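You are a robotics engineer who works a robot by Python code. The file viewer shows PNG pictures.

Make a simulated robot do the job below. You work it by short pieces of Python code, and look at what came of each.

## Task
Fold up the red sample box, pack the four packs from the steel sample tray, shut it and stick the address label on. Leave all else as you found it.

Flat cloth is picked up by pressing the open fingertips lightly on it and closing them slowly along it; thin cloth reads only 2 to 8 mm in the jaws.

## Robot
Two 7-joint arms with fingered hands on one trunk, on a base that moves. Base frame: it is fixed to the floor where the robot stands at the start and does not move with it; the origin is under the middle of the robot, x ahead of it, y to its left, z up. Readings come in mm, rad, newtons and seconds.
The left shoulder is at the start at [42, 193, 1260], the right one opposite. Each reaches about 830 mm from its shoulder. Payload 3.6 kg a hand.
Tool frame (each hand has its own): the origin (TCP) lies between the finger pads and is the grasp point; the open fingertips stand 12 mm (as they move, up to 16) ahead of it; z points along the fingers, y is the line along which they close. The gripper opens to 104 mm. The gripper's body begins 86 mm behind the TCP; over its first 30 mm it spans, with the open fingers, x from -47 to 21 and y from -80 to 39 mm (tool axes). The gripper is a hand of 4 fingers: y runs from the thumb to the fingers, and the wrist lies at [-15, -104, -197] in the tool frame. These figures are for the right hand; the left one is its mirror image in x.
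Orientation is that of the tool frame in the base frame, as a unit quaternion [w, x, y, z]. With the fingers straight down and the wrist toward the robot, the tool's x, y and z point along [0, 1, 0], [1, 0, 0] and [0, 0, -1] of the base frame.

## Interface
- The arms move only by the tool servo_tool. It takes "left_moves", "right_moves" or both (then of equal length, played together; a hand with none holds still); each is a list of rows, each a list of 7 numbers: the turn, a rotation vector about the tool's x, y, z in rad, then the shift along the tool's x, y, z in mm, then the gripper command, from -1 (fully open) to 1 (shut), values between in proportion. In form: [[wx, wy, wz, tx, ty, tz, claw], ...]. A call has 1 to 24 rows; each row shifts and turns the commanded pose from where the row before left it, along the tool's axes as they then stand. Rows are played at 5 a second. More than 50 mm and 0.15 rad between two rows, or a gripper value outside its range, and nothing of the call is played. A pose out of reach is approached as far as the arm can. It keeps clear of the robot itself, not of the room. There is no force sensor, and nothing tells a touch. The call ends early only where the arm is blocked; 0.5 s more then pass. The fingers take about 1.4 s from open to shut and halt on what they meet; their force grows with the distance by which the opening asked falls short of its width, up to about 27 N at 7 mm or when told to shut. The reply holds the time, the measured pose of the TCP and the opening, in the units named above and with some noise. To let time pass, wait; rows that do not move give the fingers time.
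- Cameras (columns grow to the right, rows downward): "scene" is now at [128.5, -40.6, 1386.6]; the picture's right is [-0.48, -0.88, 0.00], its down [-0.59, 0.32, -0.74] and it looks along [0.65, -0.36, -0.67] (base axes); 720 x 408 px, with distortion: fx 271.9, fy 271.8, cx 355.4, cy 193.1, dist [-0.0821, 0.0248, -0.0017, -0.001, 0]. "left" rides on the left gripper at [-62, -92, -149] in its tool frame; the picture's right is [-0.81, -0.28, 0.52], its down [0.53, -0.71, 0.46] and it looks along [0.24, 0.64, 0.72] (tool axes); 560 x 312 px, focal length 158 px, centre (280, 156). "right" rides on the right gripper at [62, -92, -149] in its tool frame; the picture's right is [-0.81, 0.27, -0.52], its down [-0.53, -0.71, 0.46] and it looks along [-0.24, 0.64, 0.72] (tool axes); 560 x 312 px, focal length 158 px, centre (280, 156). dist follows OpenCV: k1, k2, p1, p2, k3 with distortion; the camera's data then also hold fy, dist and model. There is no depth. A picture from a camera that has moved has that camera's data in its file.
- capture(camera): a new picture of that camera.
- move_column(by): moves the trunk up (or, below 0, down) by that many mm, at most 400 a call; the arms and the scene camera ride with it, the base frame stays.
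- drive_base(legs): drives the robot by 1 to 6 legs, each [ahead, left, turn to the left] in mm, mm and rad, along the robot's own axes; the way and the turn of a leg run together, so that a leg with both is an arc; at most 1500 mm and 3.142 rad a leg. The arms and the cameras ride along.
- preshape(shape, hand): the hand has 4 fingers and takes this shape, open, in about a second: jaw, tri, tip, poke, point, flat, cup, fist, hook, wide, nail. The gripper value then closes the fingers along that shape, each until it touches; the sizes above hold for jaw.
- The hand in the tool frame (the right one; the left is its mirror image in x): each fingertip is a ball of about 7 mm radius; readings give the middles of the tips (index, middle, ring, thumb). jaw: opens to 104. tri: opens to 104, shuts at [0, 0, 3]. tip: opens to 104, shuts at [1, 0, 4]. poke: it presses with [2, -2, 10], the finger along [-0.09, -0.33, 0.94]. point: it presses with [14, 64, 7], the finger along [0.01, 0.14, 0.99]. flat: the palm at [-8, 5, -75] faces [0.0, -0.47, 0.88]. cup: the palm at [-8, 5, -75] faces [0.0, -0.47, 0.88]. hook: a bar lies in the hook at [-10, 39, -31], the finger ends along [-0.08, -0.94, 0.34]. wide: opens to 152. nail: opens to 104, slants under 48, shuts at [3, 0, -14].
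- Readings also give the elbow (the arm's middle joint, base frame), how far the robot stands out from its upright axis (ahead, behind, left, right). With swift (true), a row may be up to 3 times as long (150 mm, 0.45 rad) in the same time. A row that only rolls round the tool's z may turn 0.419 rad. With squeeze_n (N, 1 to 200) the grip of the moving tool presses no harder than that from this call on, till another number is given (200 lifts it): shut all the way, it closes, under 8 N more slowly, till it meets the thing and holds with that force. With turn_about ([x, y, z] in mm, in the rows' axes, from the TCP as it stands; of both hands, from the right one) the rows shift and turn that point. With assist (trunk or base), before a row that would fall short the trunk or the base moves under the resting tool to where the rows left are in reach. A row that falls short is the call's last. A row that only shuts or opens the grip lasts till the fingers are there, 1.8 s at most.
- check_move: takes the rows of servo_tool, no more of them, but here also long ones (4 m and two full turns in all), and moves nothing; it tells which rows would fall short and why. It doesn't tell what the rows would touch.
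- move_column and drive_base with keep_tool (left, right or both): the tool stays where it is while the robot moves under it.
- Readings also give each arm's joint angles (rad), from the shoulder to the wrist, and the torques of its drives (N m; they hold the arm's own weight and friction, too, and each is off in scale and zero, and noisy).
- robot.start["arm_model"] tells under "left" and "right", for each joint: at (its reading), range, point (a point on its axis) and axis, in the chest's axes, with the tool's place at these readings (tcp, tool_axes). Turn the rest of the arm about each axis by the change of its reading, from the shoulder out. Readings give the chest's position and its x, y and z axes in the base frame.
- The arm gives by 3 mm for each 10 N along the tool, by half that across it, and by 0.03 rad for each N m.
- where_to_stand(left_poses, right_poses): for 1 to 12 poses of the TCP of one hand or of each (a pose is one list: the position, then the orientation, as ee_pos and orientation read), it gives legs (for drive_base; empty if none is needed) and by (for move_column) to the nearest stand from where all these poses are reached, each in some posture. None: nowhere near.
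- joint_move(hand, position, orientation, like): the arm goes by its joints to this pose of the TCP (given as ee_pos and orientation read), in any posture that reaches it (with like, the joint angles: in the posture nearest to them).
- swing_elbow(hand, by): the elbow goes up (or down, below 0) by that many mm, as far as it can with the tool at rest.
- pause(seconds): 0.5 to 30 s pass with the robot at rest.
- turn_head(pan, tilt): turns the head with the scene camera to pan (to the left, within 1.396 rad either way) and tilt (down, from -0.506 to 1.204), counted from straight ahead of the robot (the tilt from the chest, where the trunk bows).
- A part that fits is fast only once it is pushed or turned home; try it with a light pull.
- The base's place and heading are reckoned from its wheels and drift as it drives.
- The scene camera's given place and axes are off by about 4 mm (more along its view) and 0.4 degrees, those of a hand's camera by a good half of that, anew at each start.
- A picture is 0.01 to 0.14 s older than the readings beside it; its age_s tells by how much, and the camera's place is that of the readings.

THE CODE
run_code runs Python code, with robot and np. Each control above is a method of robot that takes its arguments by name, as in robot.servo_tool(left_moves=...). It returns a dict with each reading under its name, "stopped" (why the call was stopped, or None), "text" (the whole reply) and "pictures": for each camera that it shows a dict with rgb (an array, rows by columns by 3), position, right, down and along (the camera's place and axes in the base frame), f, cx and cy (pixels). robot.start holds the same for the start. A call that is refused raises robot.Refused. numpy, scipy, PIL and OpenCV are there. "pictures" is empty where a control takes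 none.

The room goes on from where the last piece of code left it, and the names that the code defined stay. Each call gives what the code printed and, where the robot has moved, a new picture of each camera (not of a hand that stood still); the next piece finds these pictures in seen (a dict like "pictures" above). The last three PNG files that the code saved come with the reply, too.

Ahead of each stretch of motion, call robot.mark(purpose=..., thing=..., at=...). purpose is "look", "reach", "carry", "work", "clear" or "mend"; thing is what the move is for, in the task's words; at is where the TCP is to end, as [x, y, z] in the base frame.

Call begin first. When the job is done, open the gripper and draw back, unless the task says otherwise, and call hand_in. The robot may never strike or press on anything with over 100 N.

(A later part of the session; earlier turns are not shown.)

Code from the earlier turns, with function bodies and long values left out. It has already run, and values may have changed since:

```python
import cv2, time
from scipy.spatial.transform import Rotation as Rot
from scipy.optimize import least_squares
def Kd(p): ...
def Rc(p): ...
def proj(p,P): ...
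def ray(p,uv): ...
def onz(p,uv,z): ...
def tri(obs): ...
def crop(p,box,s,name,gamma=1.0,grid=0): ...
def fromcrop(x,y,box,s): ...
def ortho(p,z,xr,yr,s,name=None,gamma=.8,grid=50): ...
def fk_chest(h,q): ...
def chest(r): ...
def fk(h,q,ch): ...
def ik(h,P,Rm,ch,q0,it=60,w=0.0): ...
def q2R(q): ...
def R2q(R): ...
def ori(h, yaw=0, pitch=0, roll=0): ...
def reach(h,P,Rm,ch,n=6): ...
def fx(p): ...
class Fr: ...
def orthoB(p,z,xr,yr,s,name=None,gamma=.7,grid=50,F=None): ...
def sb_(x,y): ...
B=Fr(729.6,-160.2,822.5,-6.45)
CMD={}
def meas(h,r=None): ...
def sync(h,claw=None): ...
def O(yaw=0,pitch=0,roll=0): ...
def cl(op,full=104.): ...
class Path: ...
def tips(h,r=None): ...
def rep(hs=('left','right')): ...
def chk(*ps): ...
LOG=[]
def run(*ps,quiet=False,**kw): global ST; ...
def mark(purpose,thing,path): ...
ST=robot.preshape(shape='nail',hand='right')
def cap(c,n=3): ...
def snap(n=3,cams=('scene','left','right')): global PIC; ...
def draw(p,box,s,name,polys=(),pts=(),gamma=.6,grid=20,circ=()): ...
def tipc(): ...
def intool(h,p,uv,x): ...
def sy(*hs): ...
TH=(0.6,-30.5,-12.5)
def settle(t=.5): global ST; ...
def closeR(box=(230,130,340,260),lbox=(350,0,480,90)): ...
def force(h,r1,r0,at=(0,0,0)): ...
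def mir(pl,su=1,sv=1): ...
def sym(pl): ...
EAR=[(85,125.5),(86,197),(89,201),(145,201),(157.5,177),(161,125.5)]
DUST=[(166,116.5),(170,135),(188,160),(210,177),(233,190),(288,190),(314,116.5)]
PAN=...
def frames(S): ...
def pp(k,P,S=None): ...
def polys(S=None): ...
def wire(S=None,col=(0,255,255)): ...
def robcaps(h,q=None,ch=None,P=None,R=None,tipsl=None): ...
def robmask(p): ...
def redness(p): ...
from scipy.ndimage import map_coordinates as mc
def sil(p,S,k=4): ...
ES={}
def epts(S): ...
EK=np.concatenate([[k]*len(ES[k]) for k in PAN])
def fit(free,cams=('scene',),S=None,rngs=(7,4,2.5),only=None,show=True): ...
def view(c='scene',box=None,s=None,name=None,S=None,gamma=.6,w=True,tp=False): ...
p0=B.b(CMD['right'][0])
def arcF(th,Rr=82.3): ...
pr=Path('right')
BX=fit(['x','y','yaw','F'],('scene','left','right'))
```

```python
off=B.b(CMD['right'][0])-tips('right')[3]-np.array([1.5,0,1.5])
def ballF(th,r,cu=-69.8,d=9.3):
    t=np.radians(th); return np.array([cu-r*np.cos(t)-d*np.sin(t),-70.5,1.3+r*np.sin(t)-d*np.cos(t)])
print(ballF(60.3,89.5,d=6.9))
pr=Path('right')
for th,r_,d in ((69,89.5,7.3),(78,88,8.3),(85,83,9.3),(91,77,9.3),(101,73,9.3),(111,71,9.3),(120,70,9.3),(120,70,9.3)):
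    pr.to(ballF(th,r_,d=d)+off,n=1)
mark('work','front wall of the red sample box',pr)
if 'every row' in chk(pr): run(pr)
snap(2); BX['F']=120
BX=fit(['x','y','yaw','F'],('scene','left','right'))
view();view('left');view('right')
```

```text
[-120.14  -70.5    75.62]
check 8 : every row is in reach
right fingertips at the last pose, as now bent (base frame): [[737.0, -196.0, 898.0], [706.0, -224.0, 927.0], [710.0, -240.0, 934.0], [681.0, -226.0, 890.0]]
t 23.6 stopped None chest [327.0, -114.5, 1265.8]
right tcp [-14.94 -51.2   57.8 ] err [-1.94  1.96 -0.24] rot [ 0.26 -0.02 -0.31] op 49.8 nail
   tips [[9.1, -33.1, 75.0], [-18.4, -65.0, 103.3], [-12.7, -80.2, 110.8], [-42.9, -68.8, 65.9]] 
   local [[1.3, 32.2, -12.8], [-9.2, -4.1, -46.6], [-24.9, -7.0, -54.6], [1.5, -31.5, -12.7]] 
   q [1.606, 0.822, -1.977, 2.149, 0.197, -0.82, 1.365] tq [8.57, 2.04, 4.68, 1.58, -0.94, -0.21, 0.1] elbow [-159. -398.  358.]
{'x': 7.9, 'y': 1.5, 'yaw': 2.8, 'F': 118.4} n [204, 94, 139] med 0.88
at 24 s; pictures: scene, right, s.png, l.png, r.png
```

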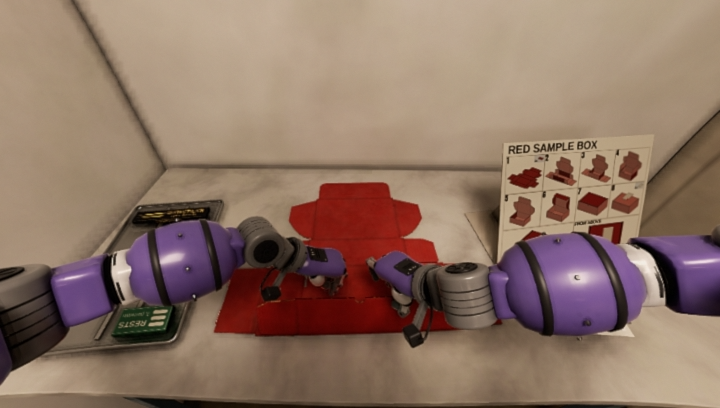

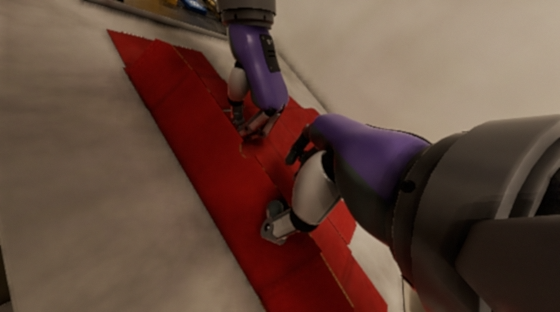

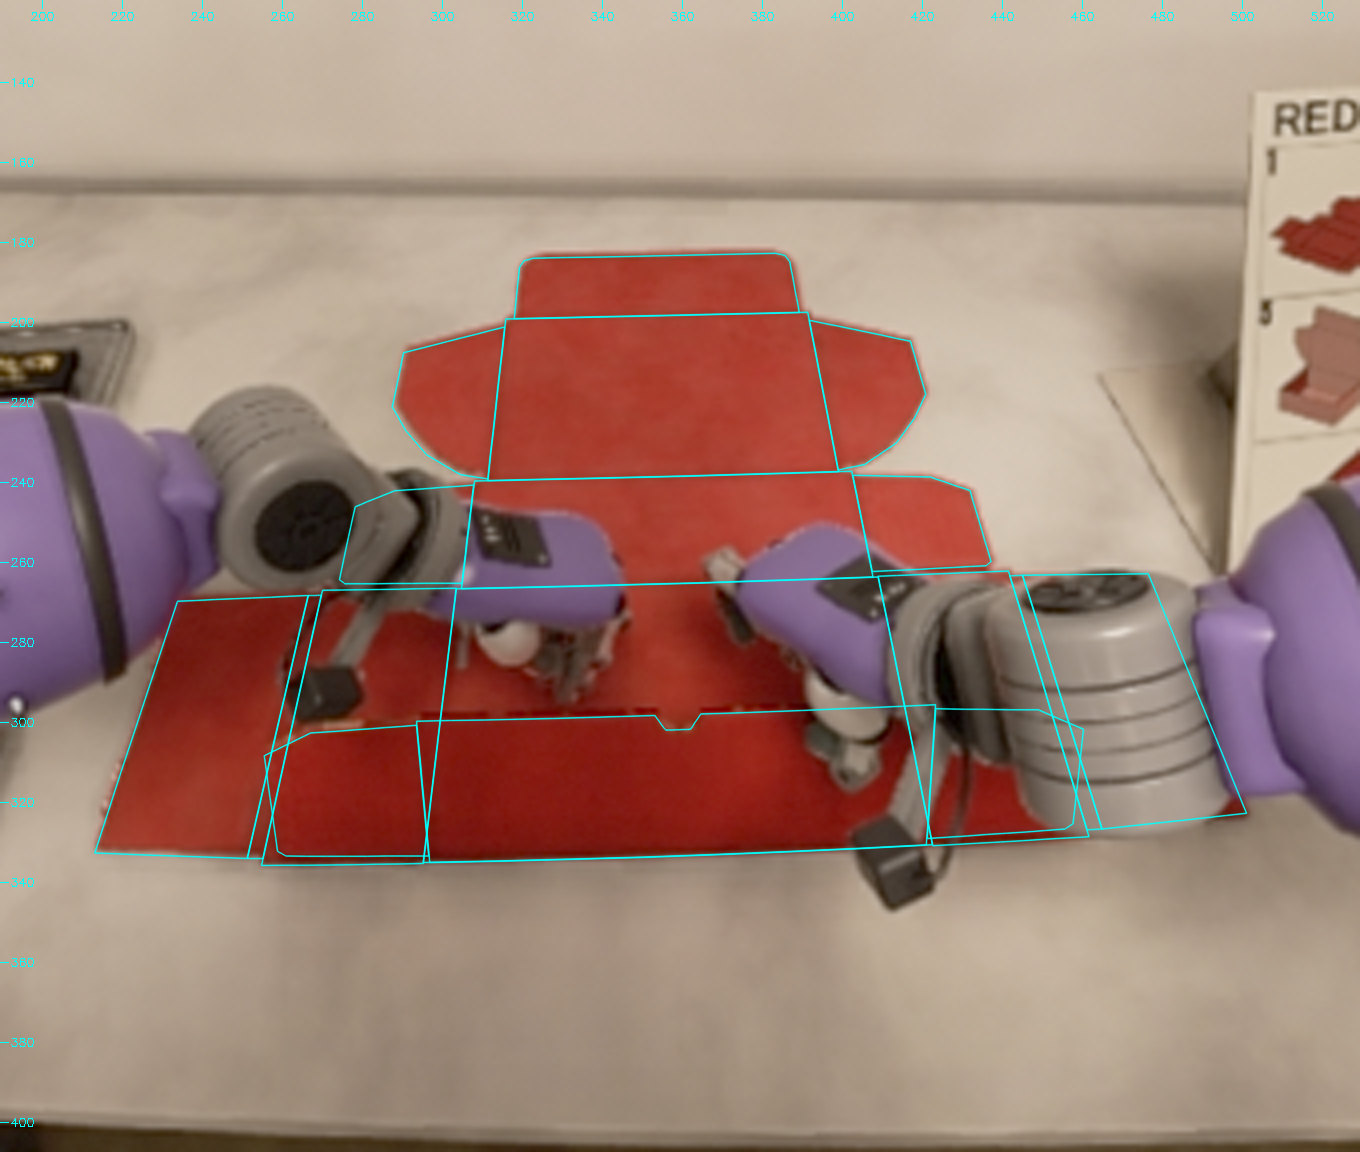

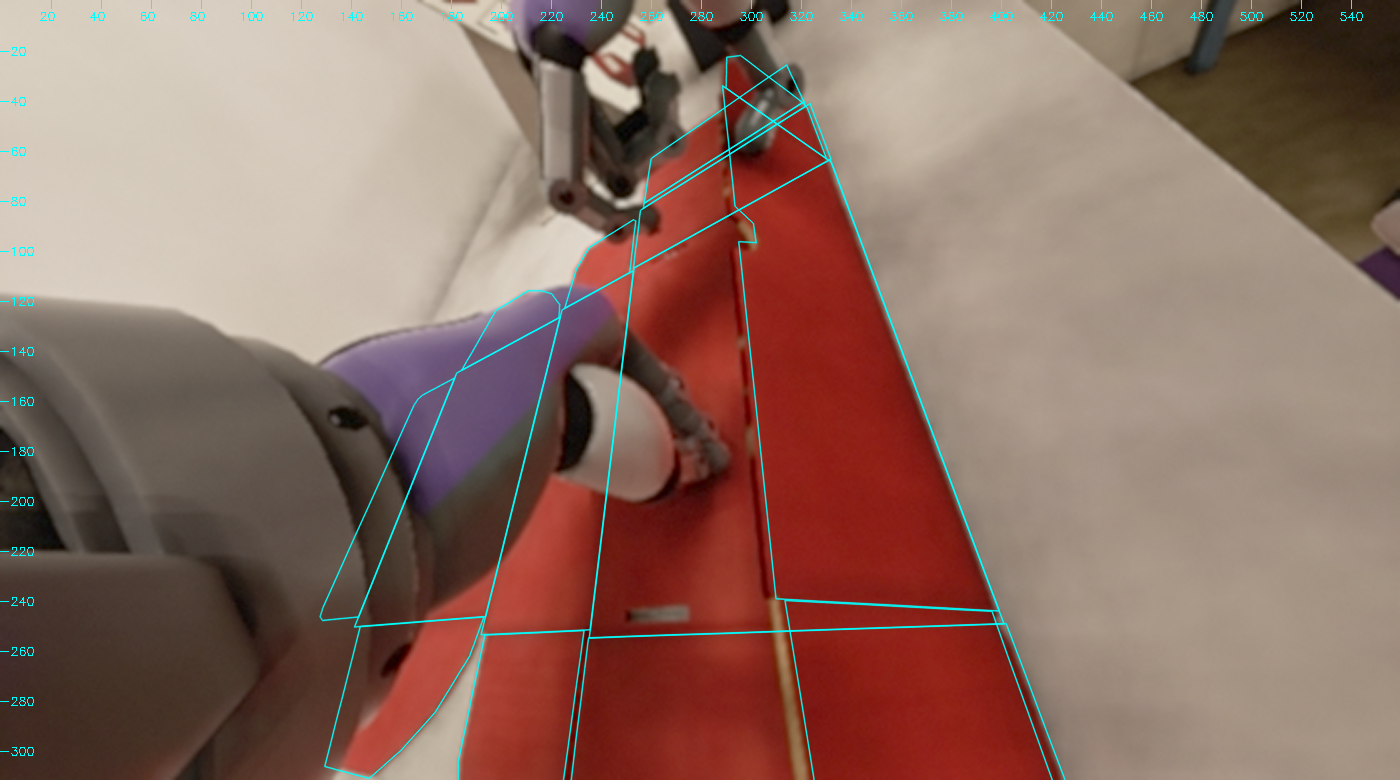

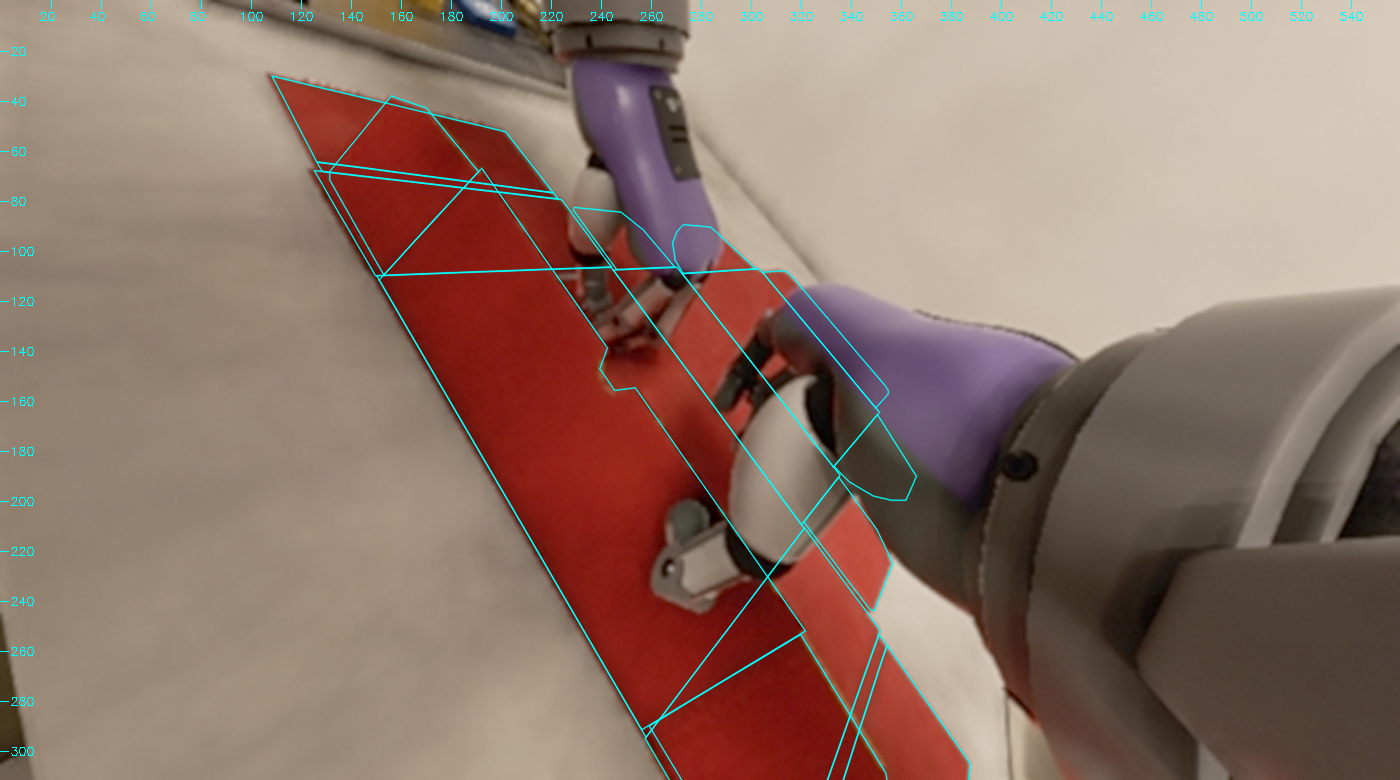

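```python
pr=Path('right').by((-14,0,7),n=1).by((-16,0,7),n=1).by((-16,0,4),n=1).by((-8,0,0),n=1)
mark('clear','front wall of the red sample box',pr)
run(pr)
snap(2)
def scan(key,vals,cams=('left','right')):
    for c in cams:
        box=(0,0,560,312) if c!='scene' else (190,120,530,408); po=[]
        for v,col in zip(vals,[(0,255,255),(0,255,0),(255,255,0),(255,255,255),(80,80,255)]):
            S=dict(BX);S[key]=v; p=polys(S)[key]; po.append((np.r_[p,p[:1]],col))
        draw(PIC[c],box,2.5 if c!='scene' else 4,c[0]+'.png',po)
scan('F',[80,90,100,110])
```

```text
t 24.9 stopped None chest [326.4, -114.4, 1266.3]
right tcp [-65.6  -53.51  78.5 ] err [ 1.4  -0.35  2.46] rot [ 0.32 -0.17 -0.31] op 49.4 nail
   tips [[-41.6, -35.4, 95.8], [-69.2, -67.3, 124.0], [-63.5, -82.5, 131.4], [-92.9, -72.8, 88.0]] 
   local [[1.3, 32.2, -12.8], [-9.2, -4.1, -46.6], [-24.9, -7.0, -54.6], [-0.3, -31.7, -14.2]] 
   q [1.576, 0.881, -1.993, 2.349, 0.117, -0.974, 1.4] tq [7.43, 1.5, 3.74, 3.95, -0.59, 0.24, 0.08] elbow [-176. -413.  358.]
at 25 s; pictures: scene, right, l.png, r.png
```

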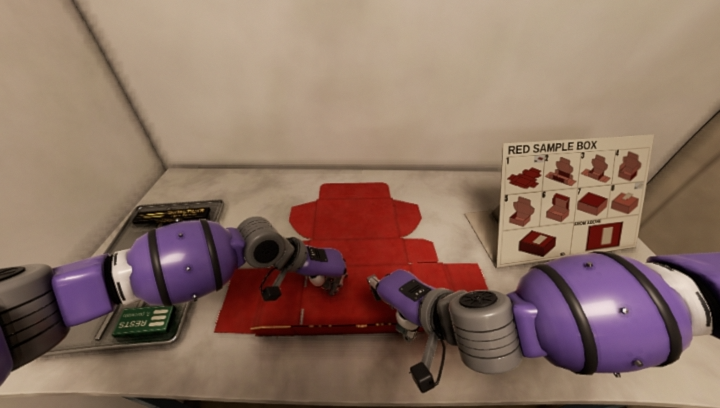

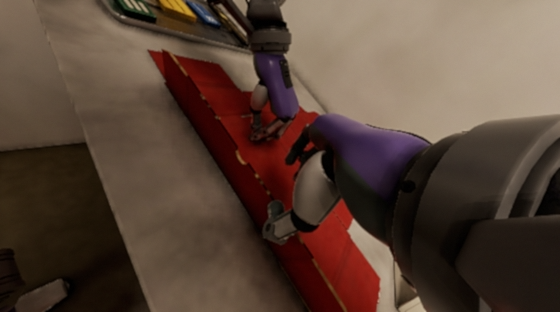

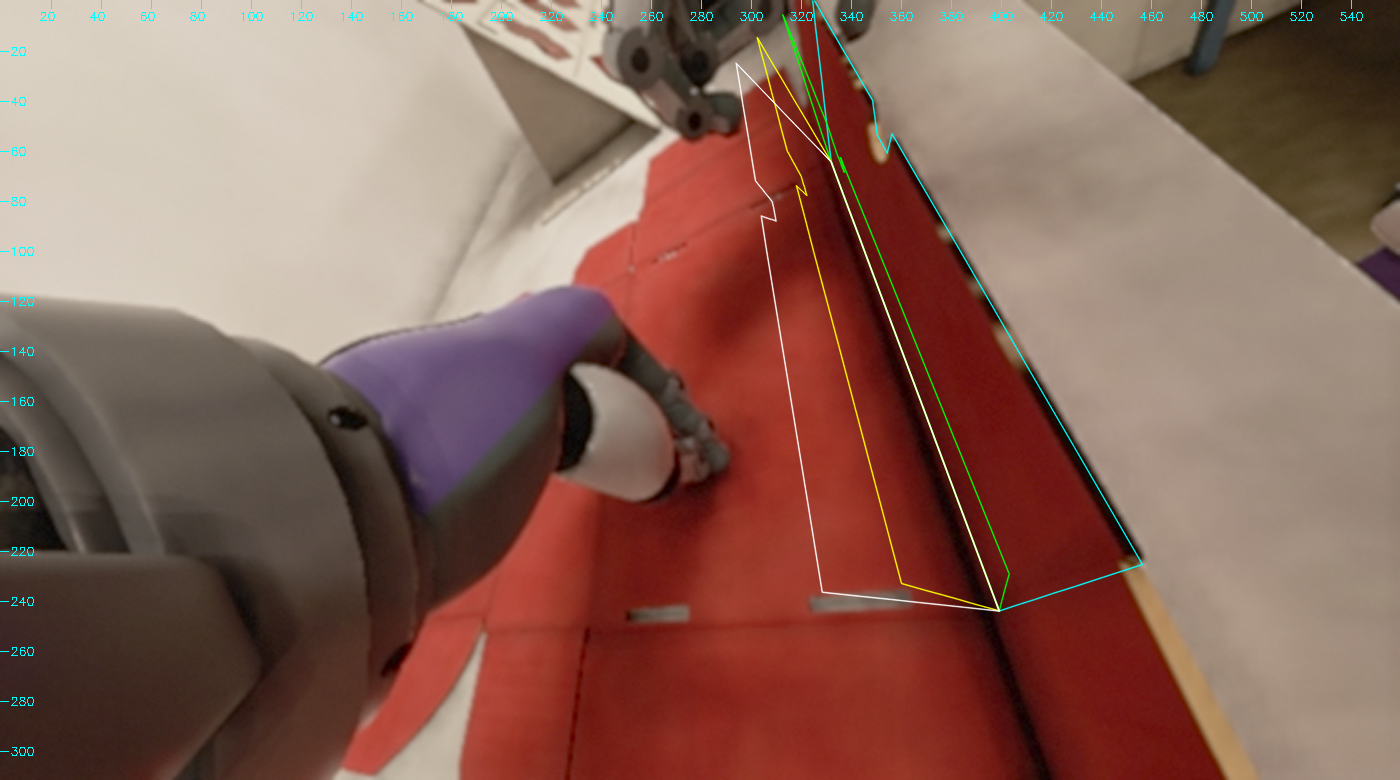

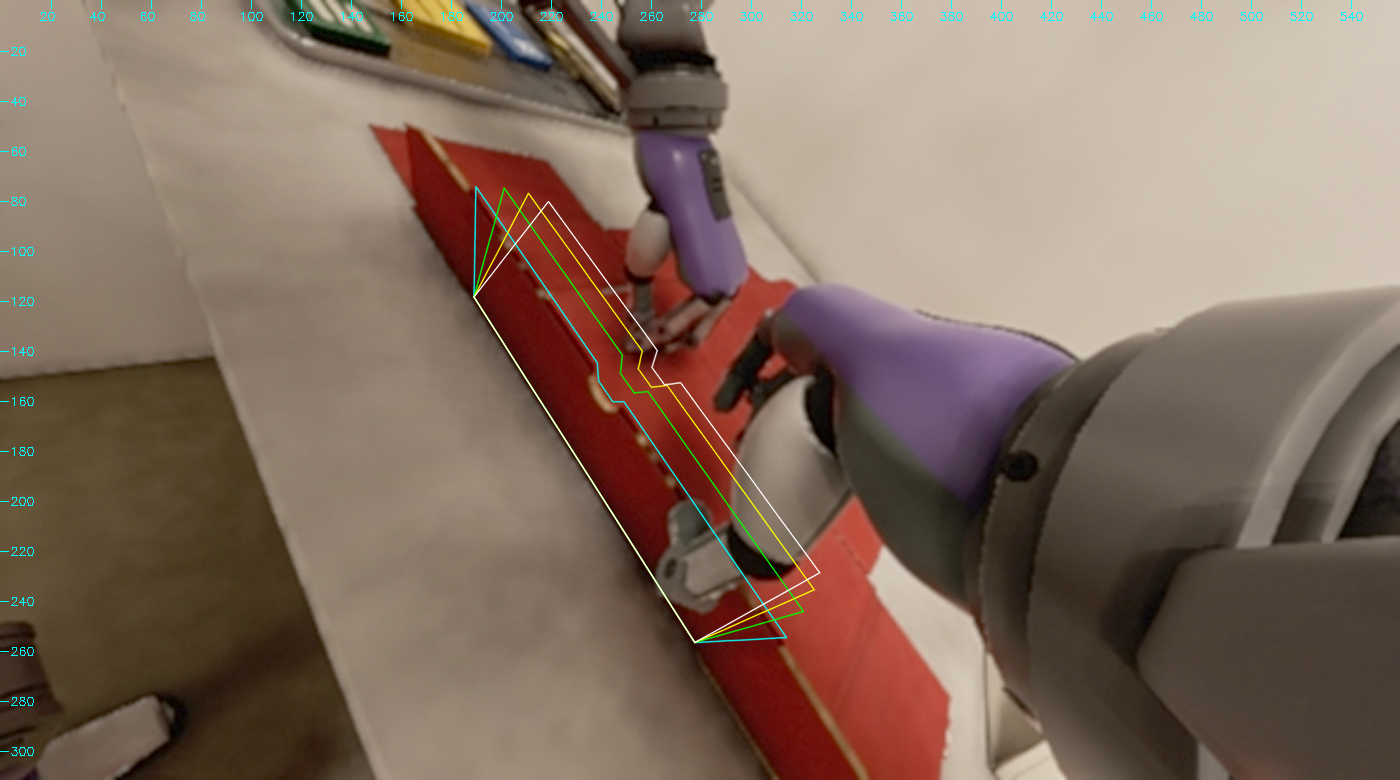

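```python
pr=Path('right').by((-14,0,-4),n=1).by((-14,0,-8),n=1).by((-9,0,-8),n=1)
mark('clear','front wall of the red sample box',pr)
run(pr)
snap(2)
BX['F']=65
BX=fit(['x','y','yaw','F'],('scene','left','right'),rngs=(14,7,4,2.5))
scan('F',[50,60,70,80])
```

```text
t 25.9 stopped None chest [326.6, -114.4, 1265.9]
right tcp [-103.41  -52.95   57.1 ] err [0.59 0.21 1.06] rot [ 0.32 -0.17 -0.31] op 49.4 nail
   tips [[-79.4, -34.8, 74.4], [-107.0, -66.8, 102.6], [-101.3, -82.0, 110.0], [-132.0, -71.4, 67.0]] 
   local [[1.3, 32.2, -12.8], [-9.2, -4.1, -46.6], [-24.9, -7.0, -54.6], [1.1, -32.2, -14.7]] 
   q [1.477, 0.876, -2.04, 2.395, -0.04, -1.049, 1.457] tq [6.08, 2.04, 3.18, 4.88, -0.59, 0.11, 0.15] elbow [-182. -412.  336.]
{'x': 6.9, 'y': 0.2, 'yaw': 2.9, 'F': 61.4} n [195, 63, 122] med 0.51
at 26 s; pictures: scene, right, l.png, r.png
```

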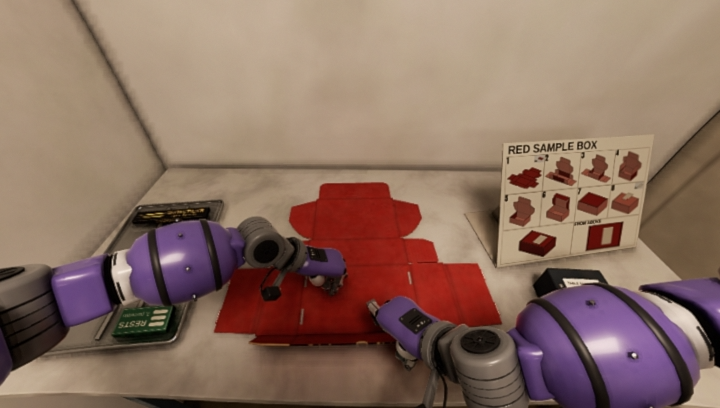

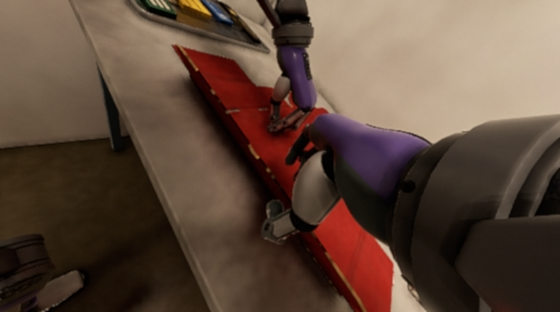

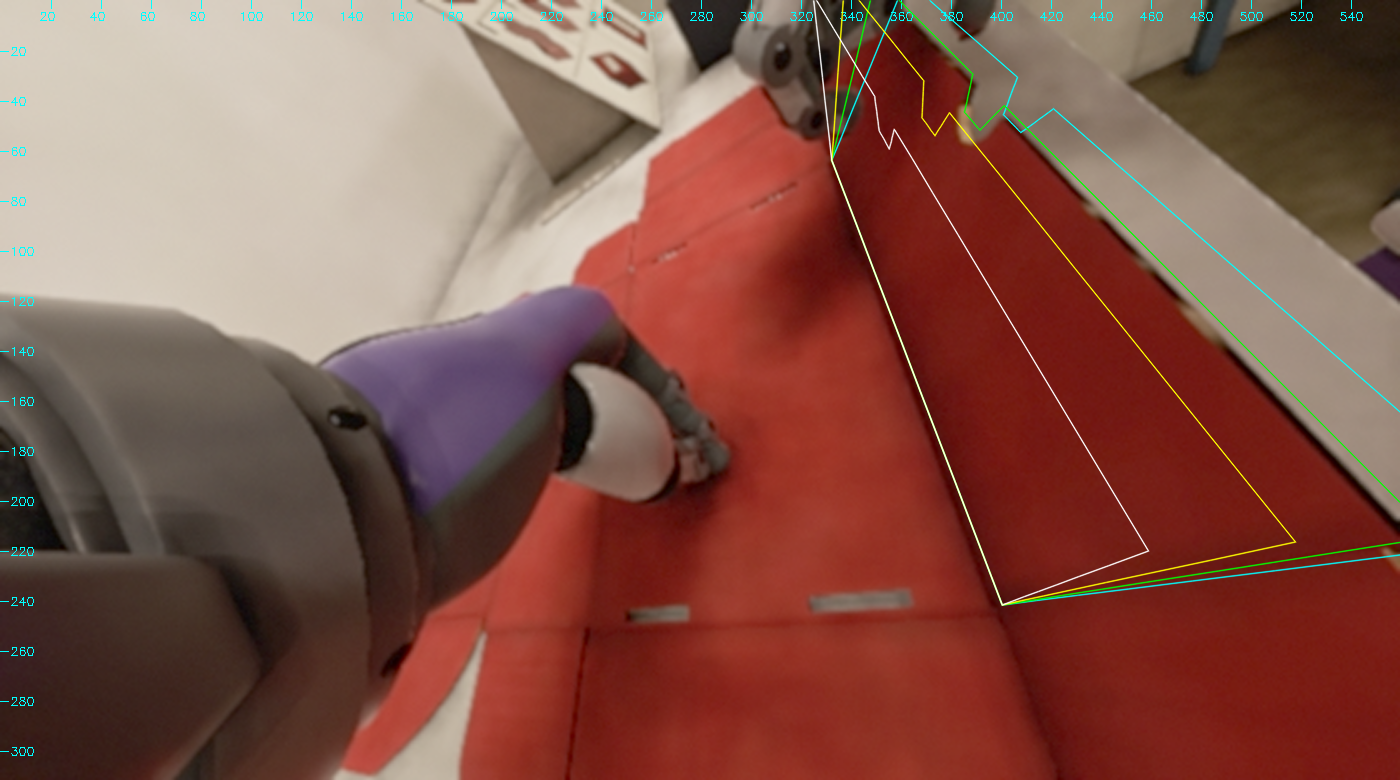

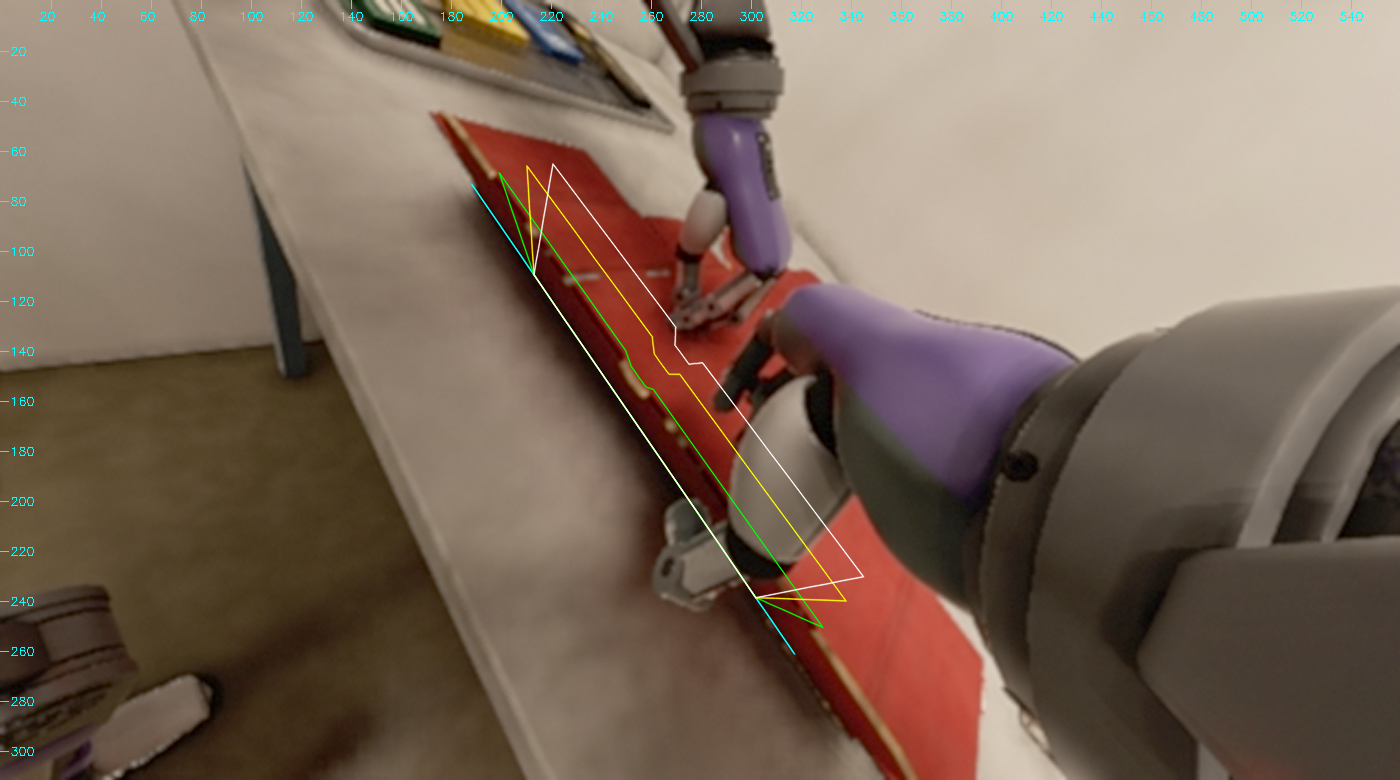

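```python
THB=np.array([0.9,-32.3,-14.0])
pr=Path('right')
for th,r_ in ((60,78),(76,76),(93,73),(110,70),(126,68),(140,67),(151,67),(158,67),(158,67),(158,67)):
    pr.to(ballF(th,r_,cu=-70.3,d=9.3 if th<130 else 8.3)+np.array([1,0,0]),n=1,at=THB)
mark('work','front wall of the red sample box',pr)
if 'every row' in chk(pr): run(pr); rep(['left'])
snap(2); BX['F']=158
scan('F',[140,150,160,170],('left','right','scene'))
```

```text
check 10 : every row is in reach
right fingertips at the last pose, as now bent (base frame): [[768.0, -198.0, 865.0], [737.0, -226.0, 894.0], [741.0, -242.0, 901.0], [712.0, -228.0, 857.0]]
t 28.0 stopped None chest [324.6, -114.1, 1265.5]
right tcp [ 14.93 -51.05  34.5 ] err [-3.1   0.73  9.77] rot [-0.02  0.49 -0.24] op 48.7 nail
   tips [[39.1, -32.8, 51.4], [11.9, -64.6, 80.1], [17.6, -79.8, 87.6], [-13.8, -69.3, 43.4]] 
   local [[1.3, 32.2, -12.8], [-9.2, -4.1, -46.6], [-24.9, -7.0, -54.6], [1.4, -32.5, -13.3]] 
   q [1.6, 0.756, -2.0, 1.983, 0.211, -0.712, 1.37] tq [6.4, 2.2, 1.28, -4.22, -0.64, -1.32, -0.35] elbow [-148. -382.  357.]
t 28.0 stopped None chest [324.6, -114.1, 1265.5]
left tcp [14.58 64.24 12.6 ] err [-0.42 -0.76  6.6 ] rot [-0.56 -0.6   0.23] op 0.3 jaw
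   tips [[9.3, 60.8, 9.4], [26.9, 63.1, 9.6], [41.6, 69.9, 12.8], [17.3, 61.5, 12.9]] 
   local [[-6.2, 1.4, 3.2], [11.2, 5.3, 3.1], [27.3, 4.0, 0.0], [1.6, 3.5, -0.2]] 
   q [1.251, 0.719, -1.44, 1.665, 1.302, -0.702, -0.393] tq [8.9, 3.89, 2.12, 3.3, 0.39, -0.99, 0.18] elbow [-189.  380.  289.]
at 28 s; pictures: scene, right, l.png, r.png, s.png
```

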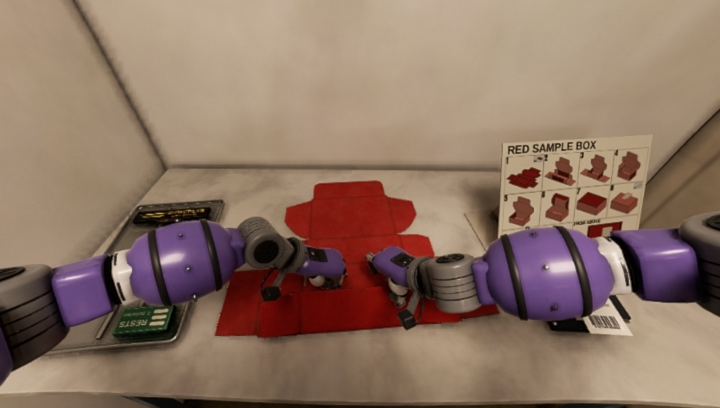

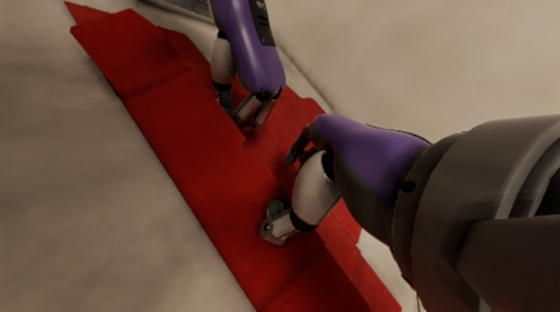

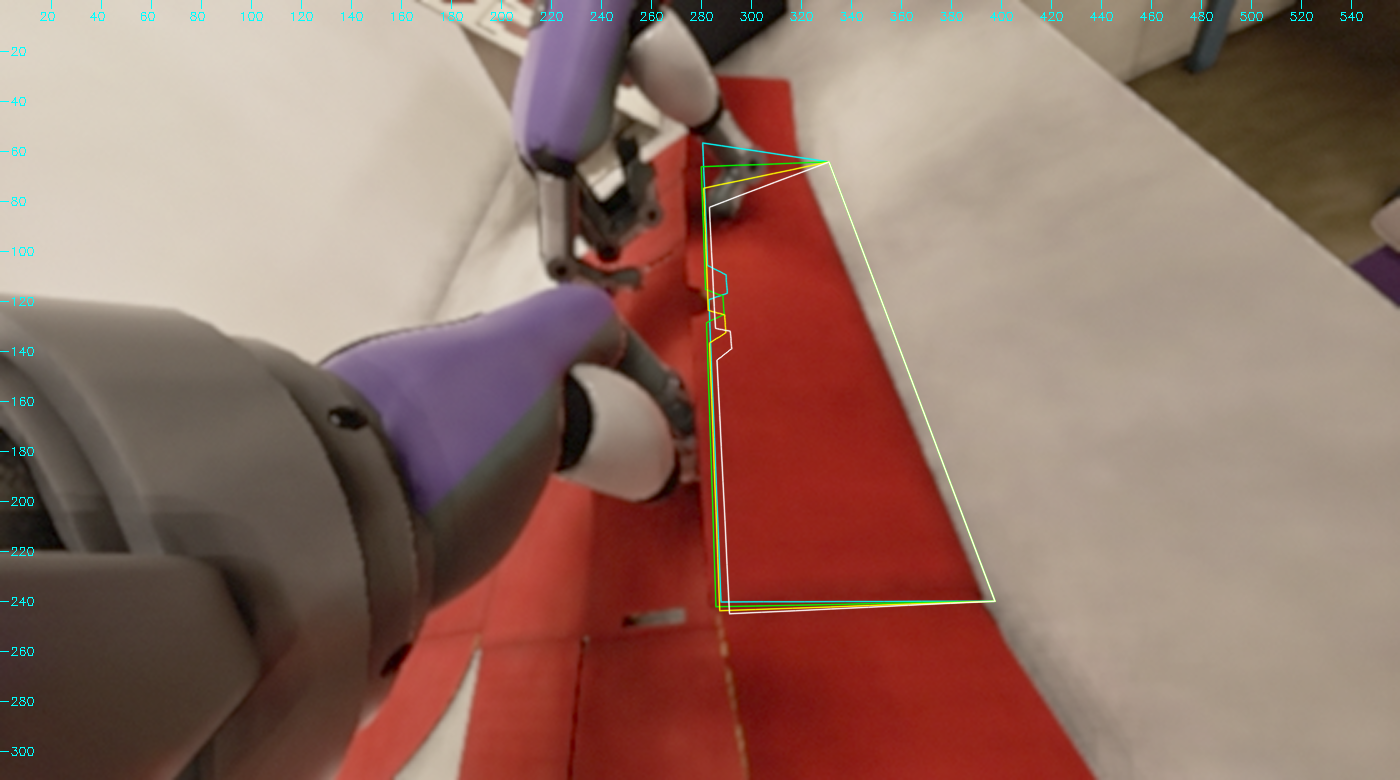

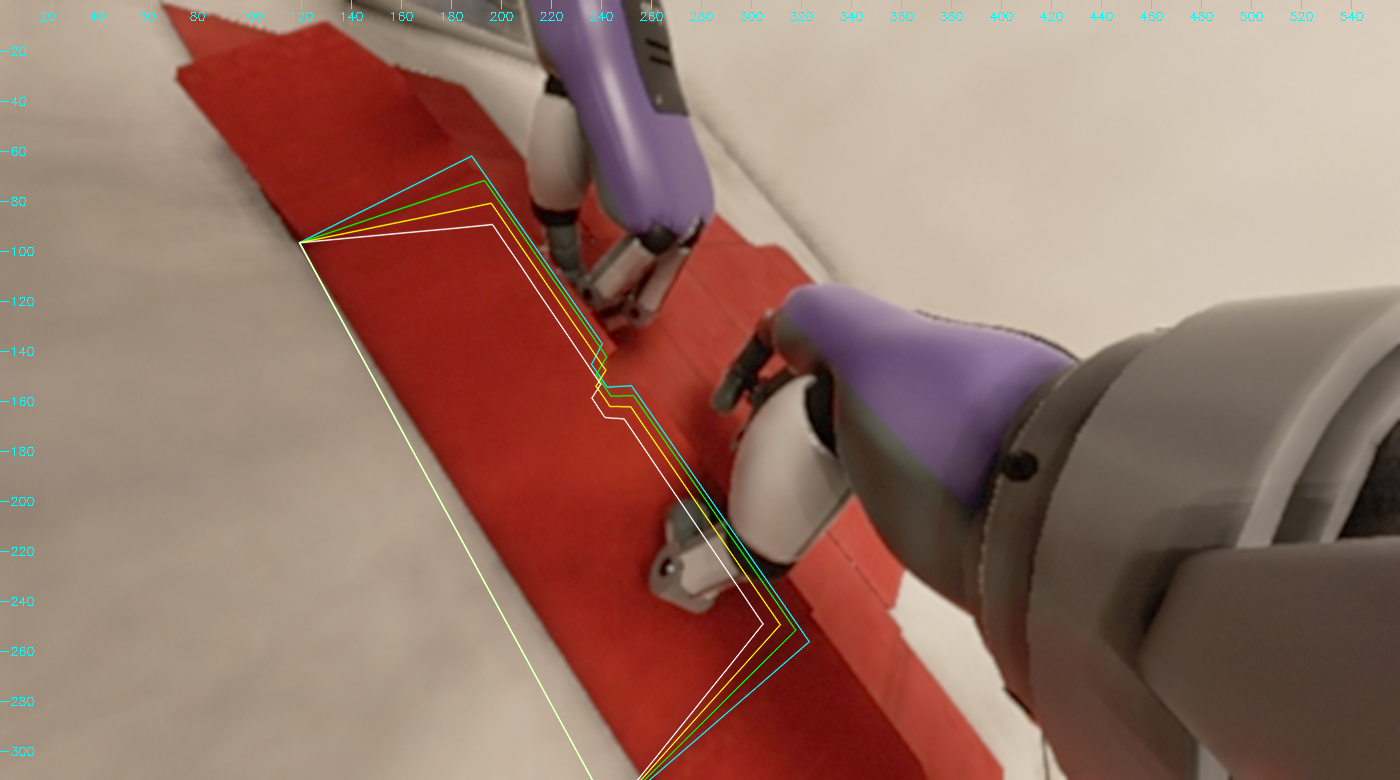

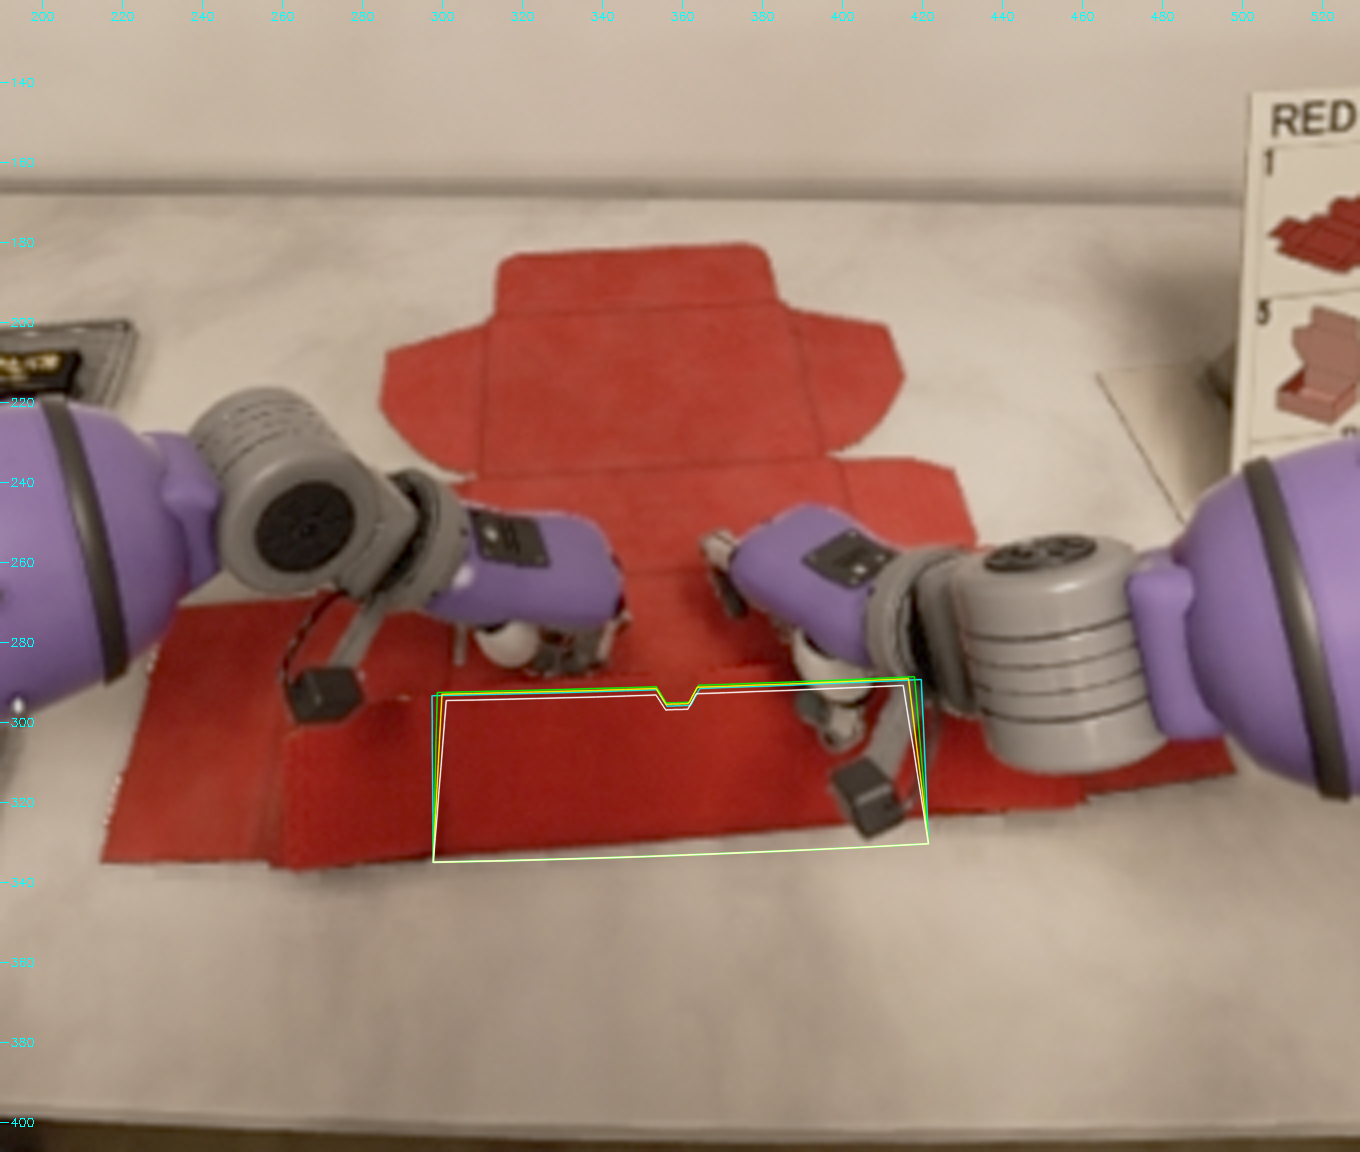

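```python
BX.update(F=143,x=14,y=2,yaw=5)
BX=fit(['x','y','yaw'],('scene','left','right'),only=['base','K','lid','tuck','dL','dR','eKR','iL','iR','sL','sR'])
print(force('right',ST,LOG[2],TH),force('left',ST,LOG[2]))
view();view('left');view('right')
```

```text
{'x': 13.8, 'y': 2.1, 'yaw': 5.5} n [182, 50, 80] med 0.81
(array([-19.81,  -6.58,  25.16]), array([ 2.76, -1.35,  0.5 , -2.43,  1.1 ,  0.17, -0.16])) (array([ 4.55, -0.67,  7.93]), array([-1.21, -0.55,  1.45, -0.22, -0.  , -0.09, -0.05]))
at 28 s; pictures: s.png, l.png, r.png
```

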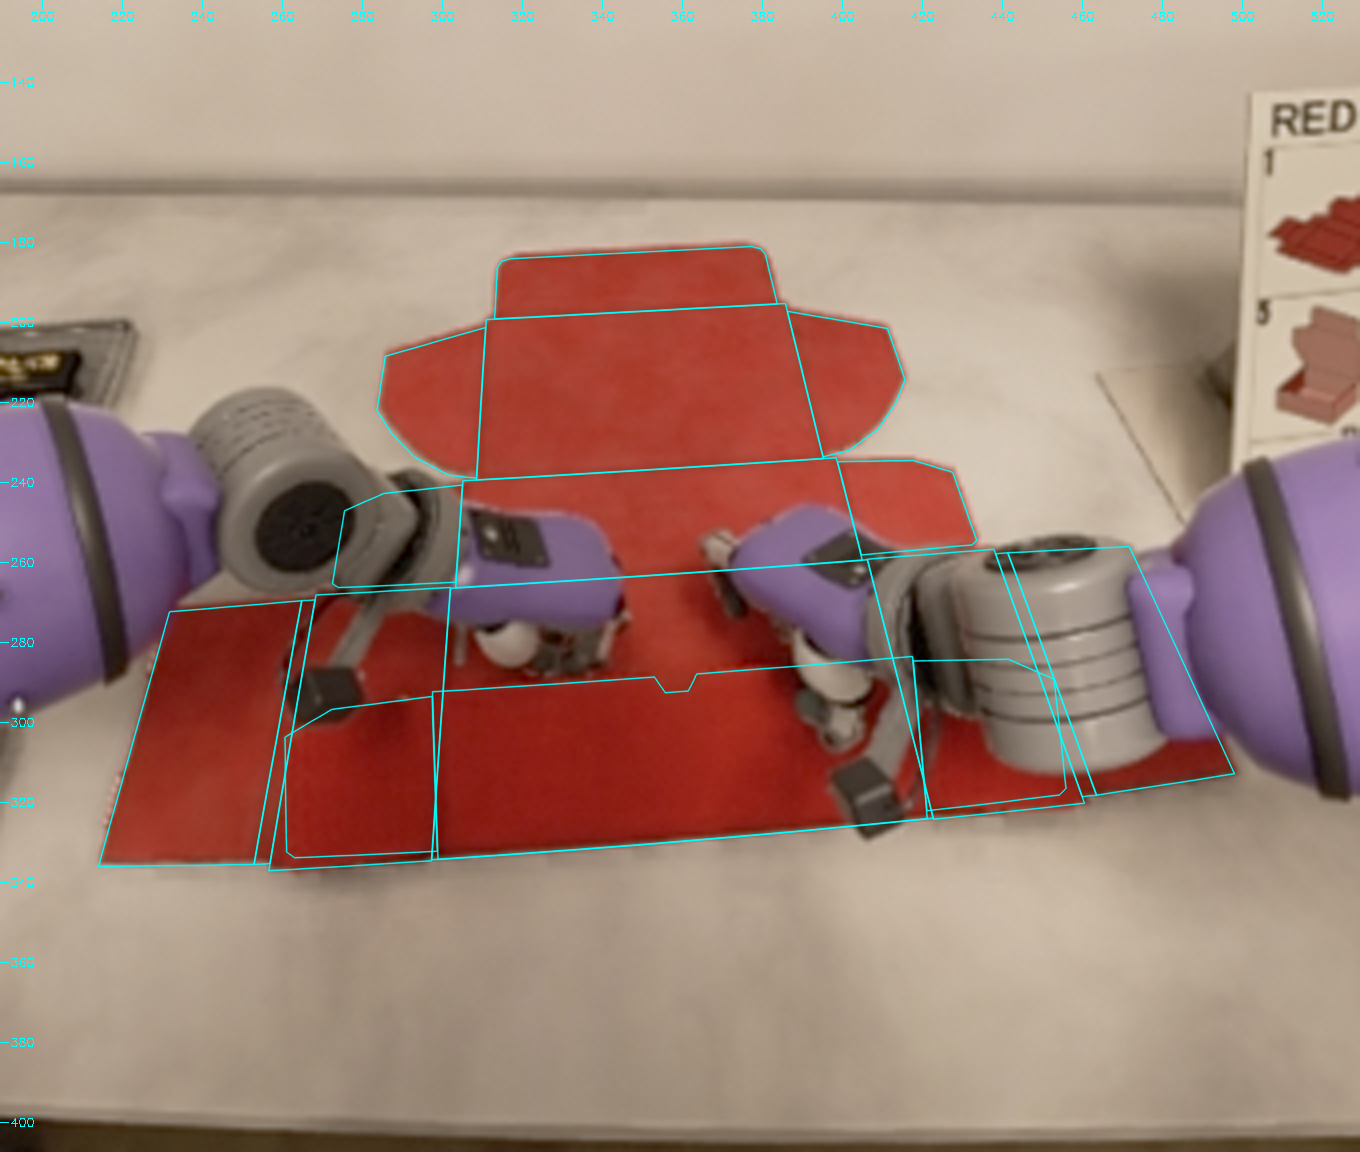

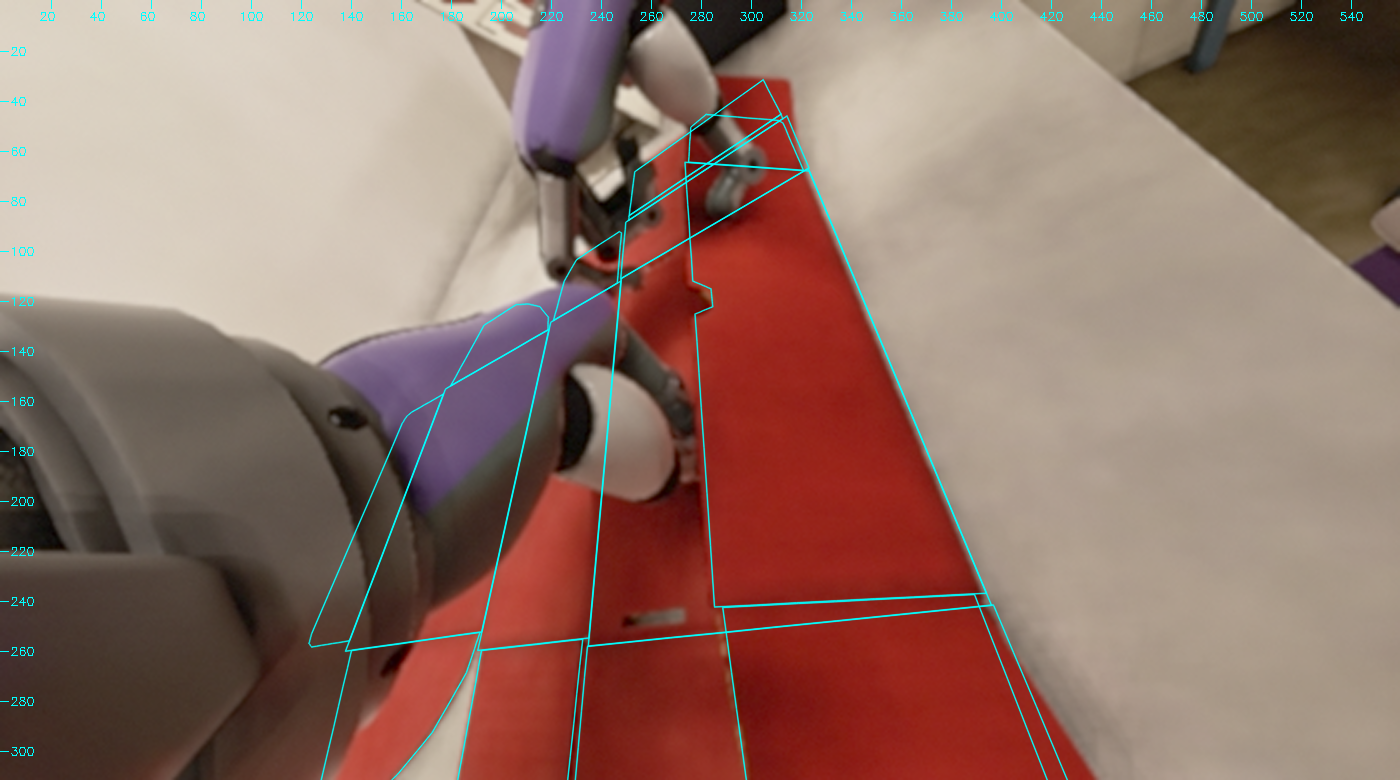

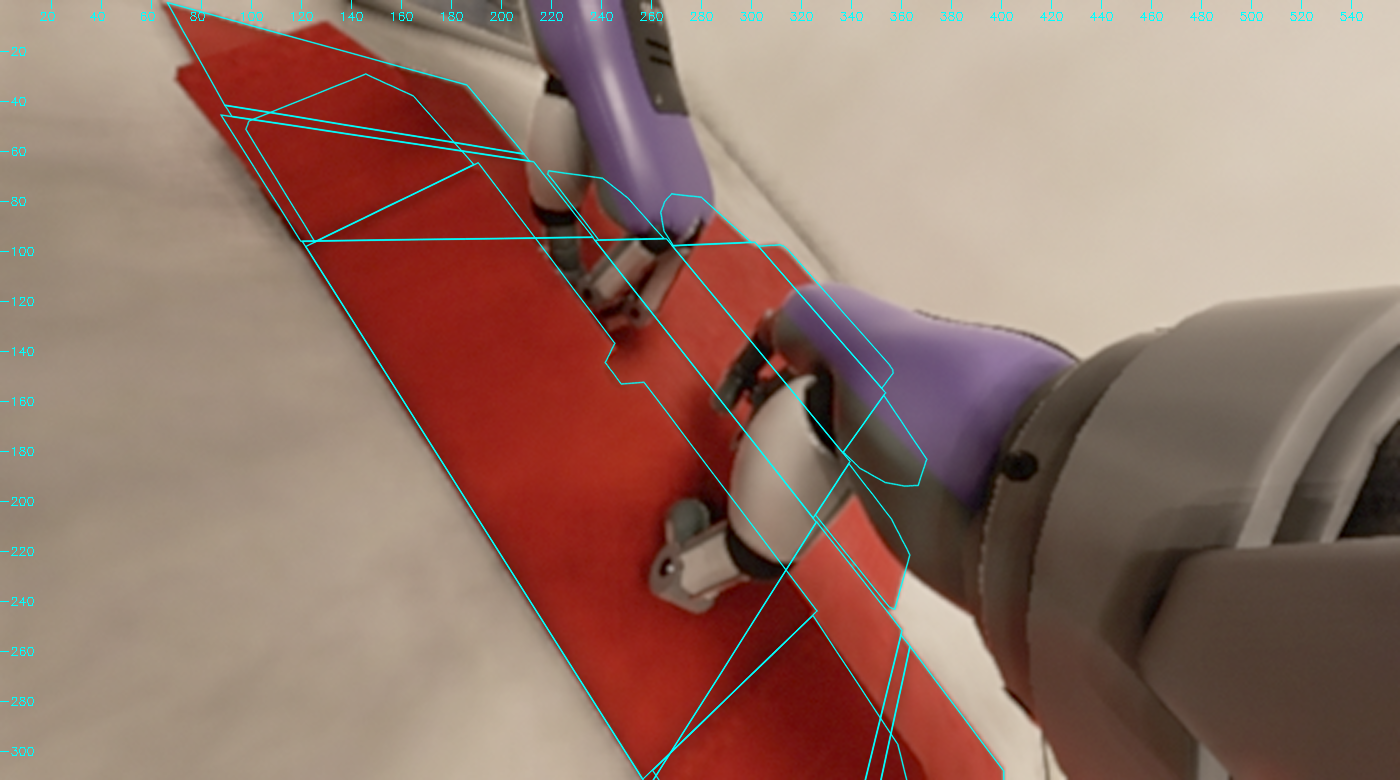

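```python
pr=Path('right').by((-2,0,7),n=1).wait(10)
cu=pp('base',(-81,-70))[0]; print(cu)
for th,r_ in ((130,68),(112,72),(94,76),(78,78),(64,80),(56,80)):
    pr.to(ballF(th,r_,cu=cu),n=1,at=THB)
mark('work','front wall of the red sample box',pr)
if 'every row' in chk(pr): run(pr)
snap(2); BX['F']=80
BX=fit(['x','y','yaw','F'],('scene','left','right'),rngs=(14,7,4,2.5))
view();view('left');view('right')
```

```text
-60.12691618159501
check 17 : every row is in reach
right fingertips at the last pose, as now bent (base frame): [[666.0, -187.0, 893.0], [635.0, -215.0, 922.0], [639.0, -231.0, 929.0], [610.0, -216.0, 885.0]]
t 31.9 stopped None chest [326.8, -113.3, 1265.3]
right tcp [-82.91 -50.84  55.2 ] err [1.34 0.94 2.15] rot [ 0.38 -0.32 -0.31] op 49.3 nail
   tips [[-59.0, -32.7, 72.6], [-86.4, -65.0, 103.4], [-81.0, -79.9, 108.1], [-111.1, -68.8, 64.2]] 
   local [[1.3, 32.2, -12.8], [-9.6, -3.7, -49.3], [-24.9, -7.0, -54.6], [1.3, -31.7, -13.8]] 
   q [1.503, 0.86, -2.026, 2.339, 0.0, -0.998, 1.45] tq [6.0, 1.56, 2.35, 4.21, -0.29, 0.08, 0.16] elbow [-179. -406.  340.]
{'x': 15.2, 'y': 0.4, 'yaw': 6.5, 'F': 75.7} n [231, 55, 100] med 0.65
at 32 s; pictures: scene, right, s.png, l.png, r.png
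```

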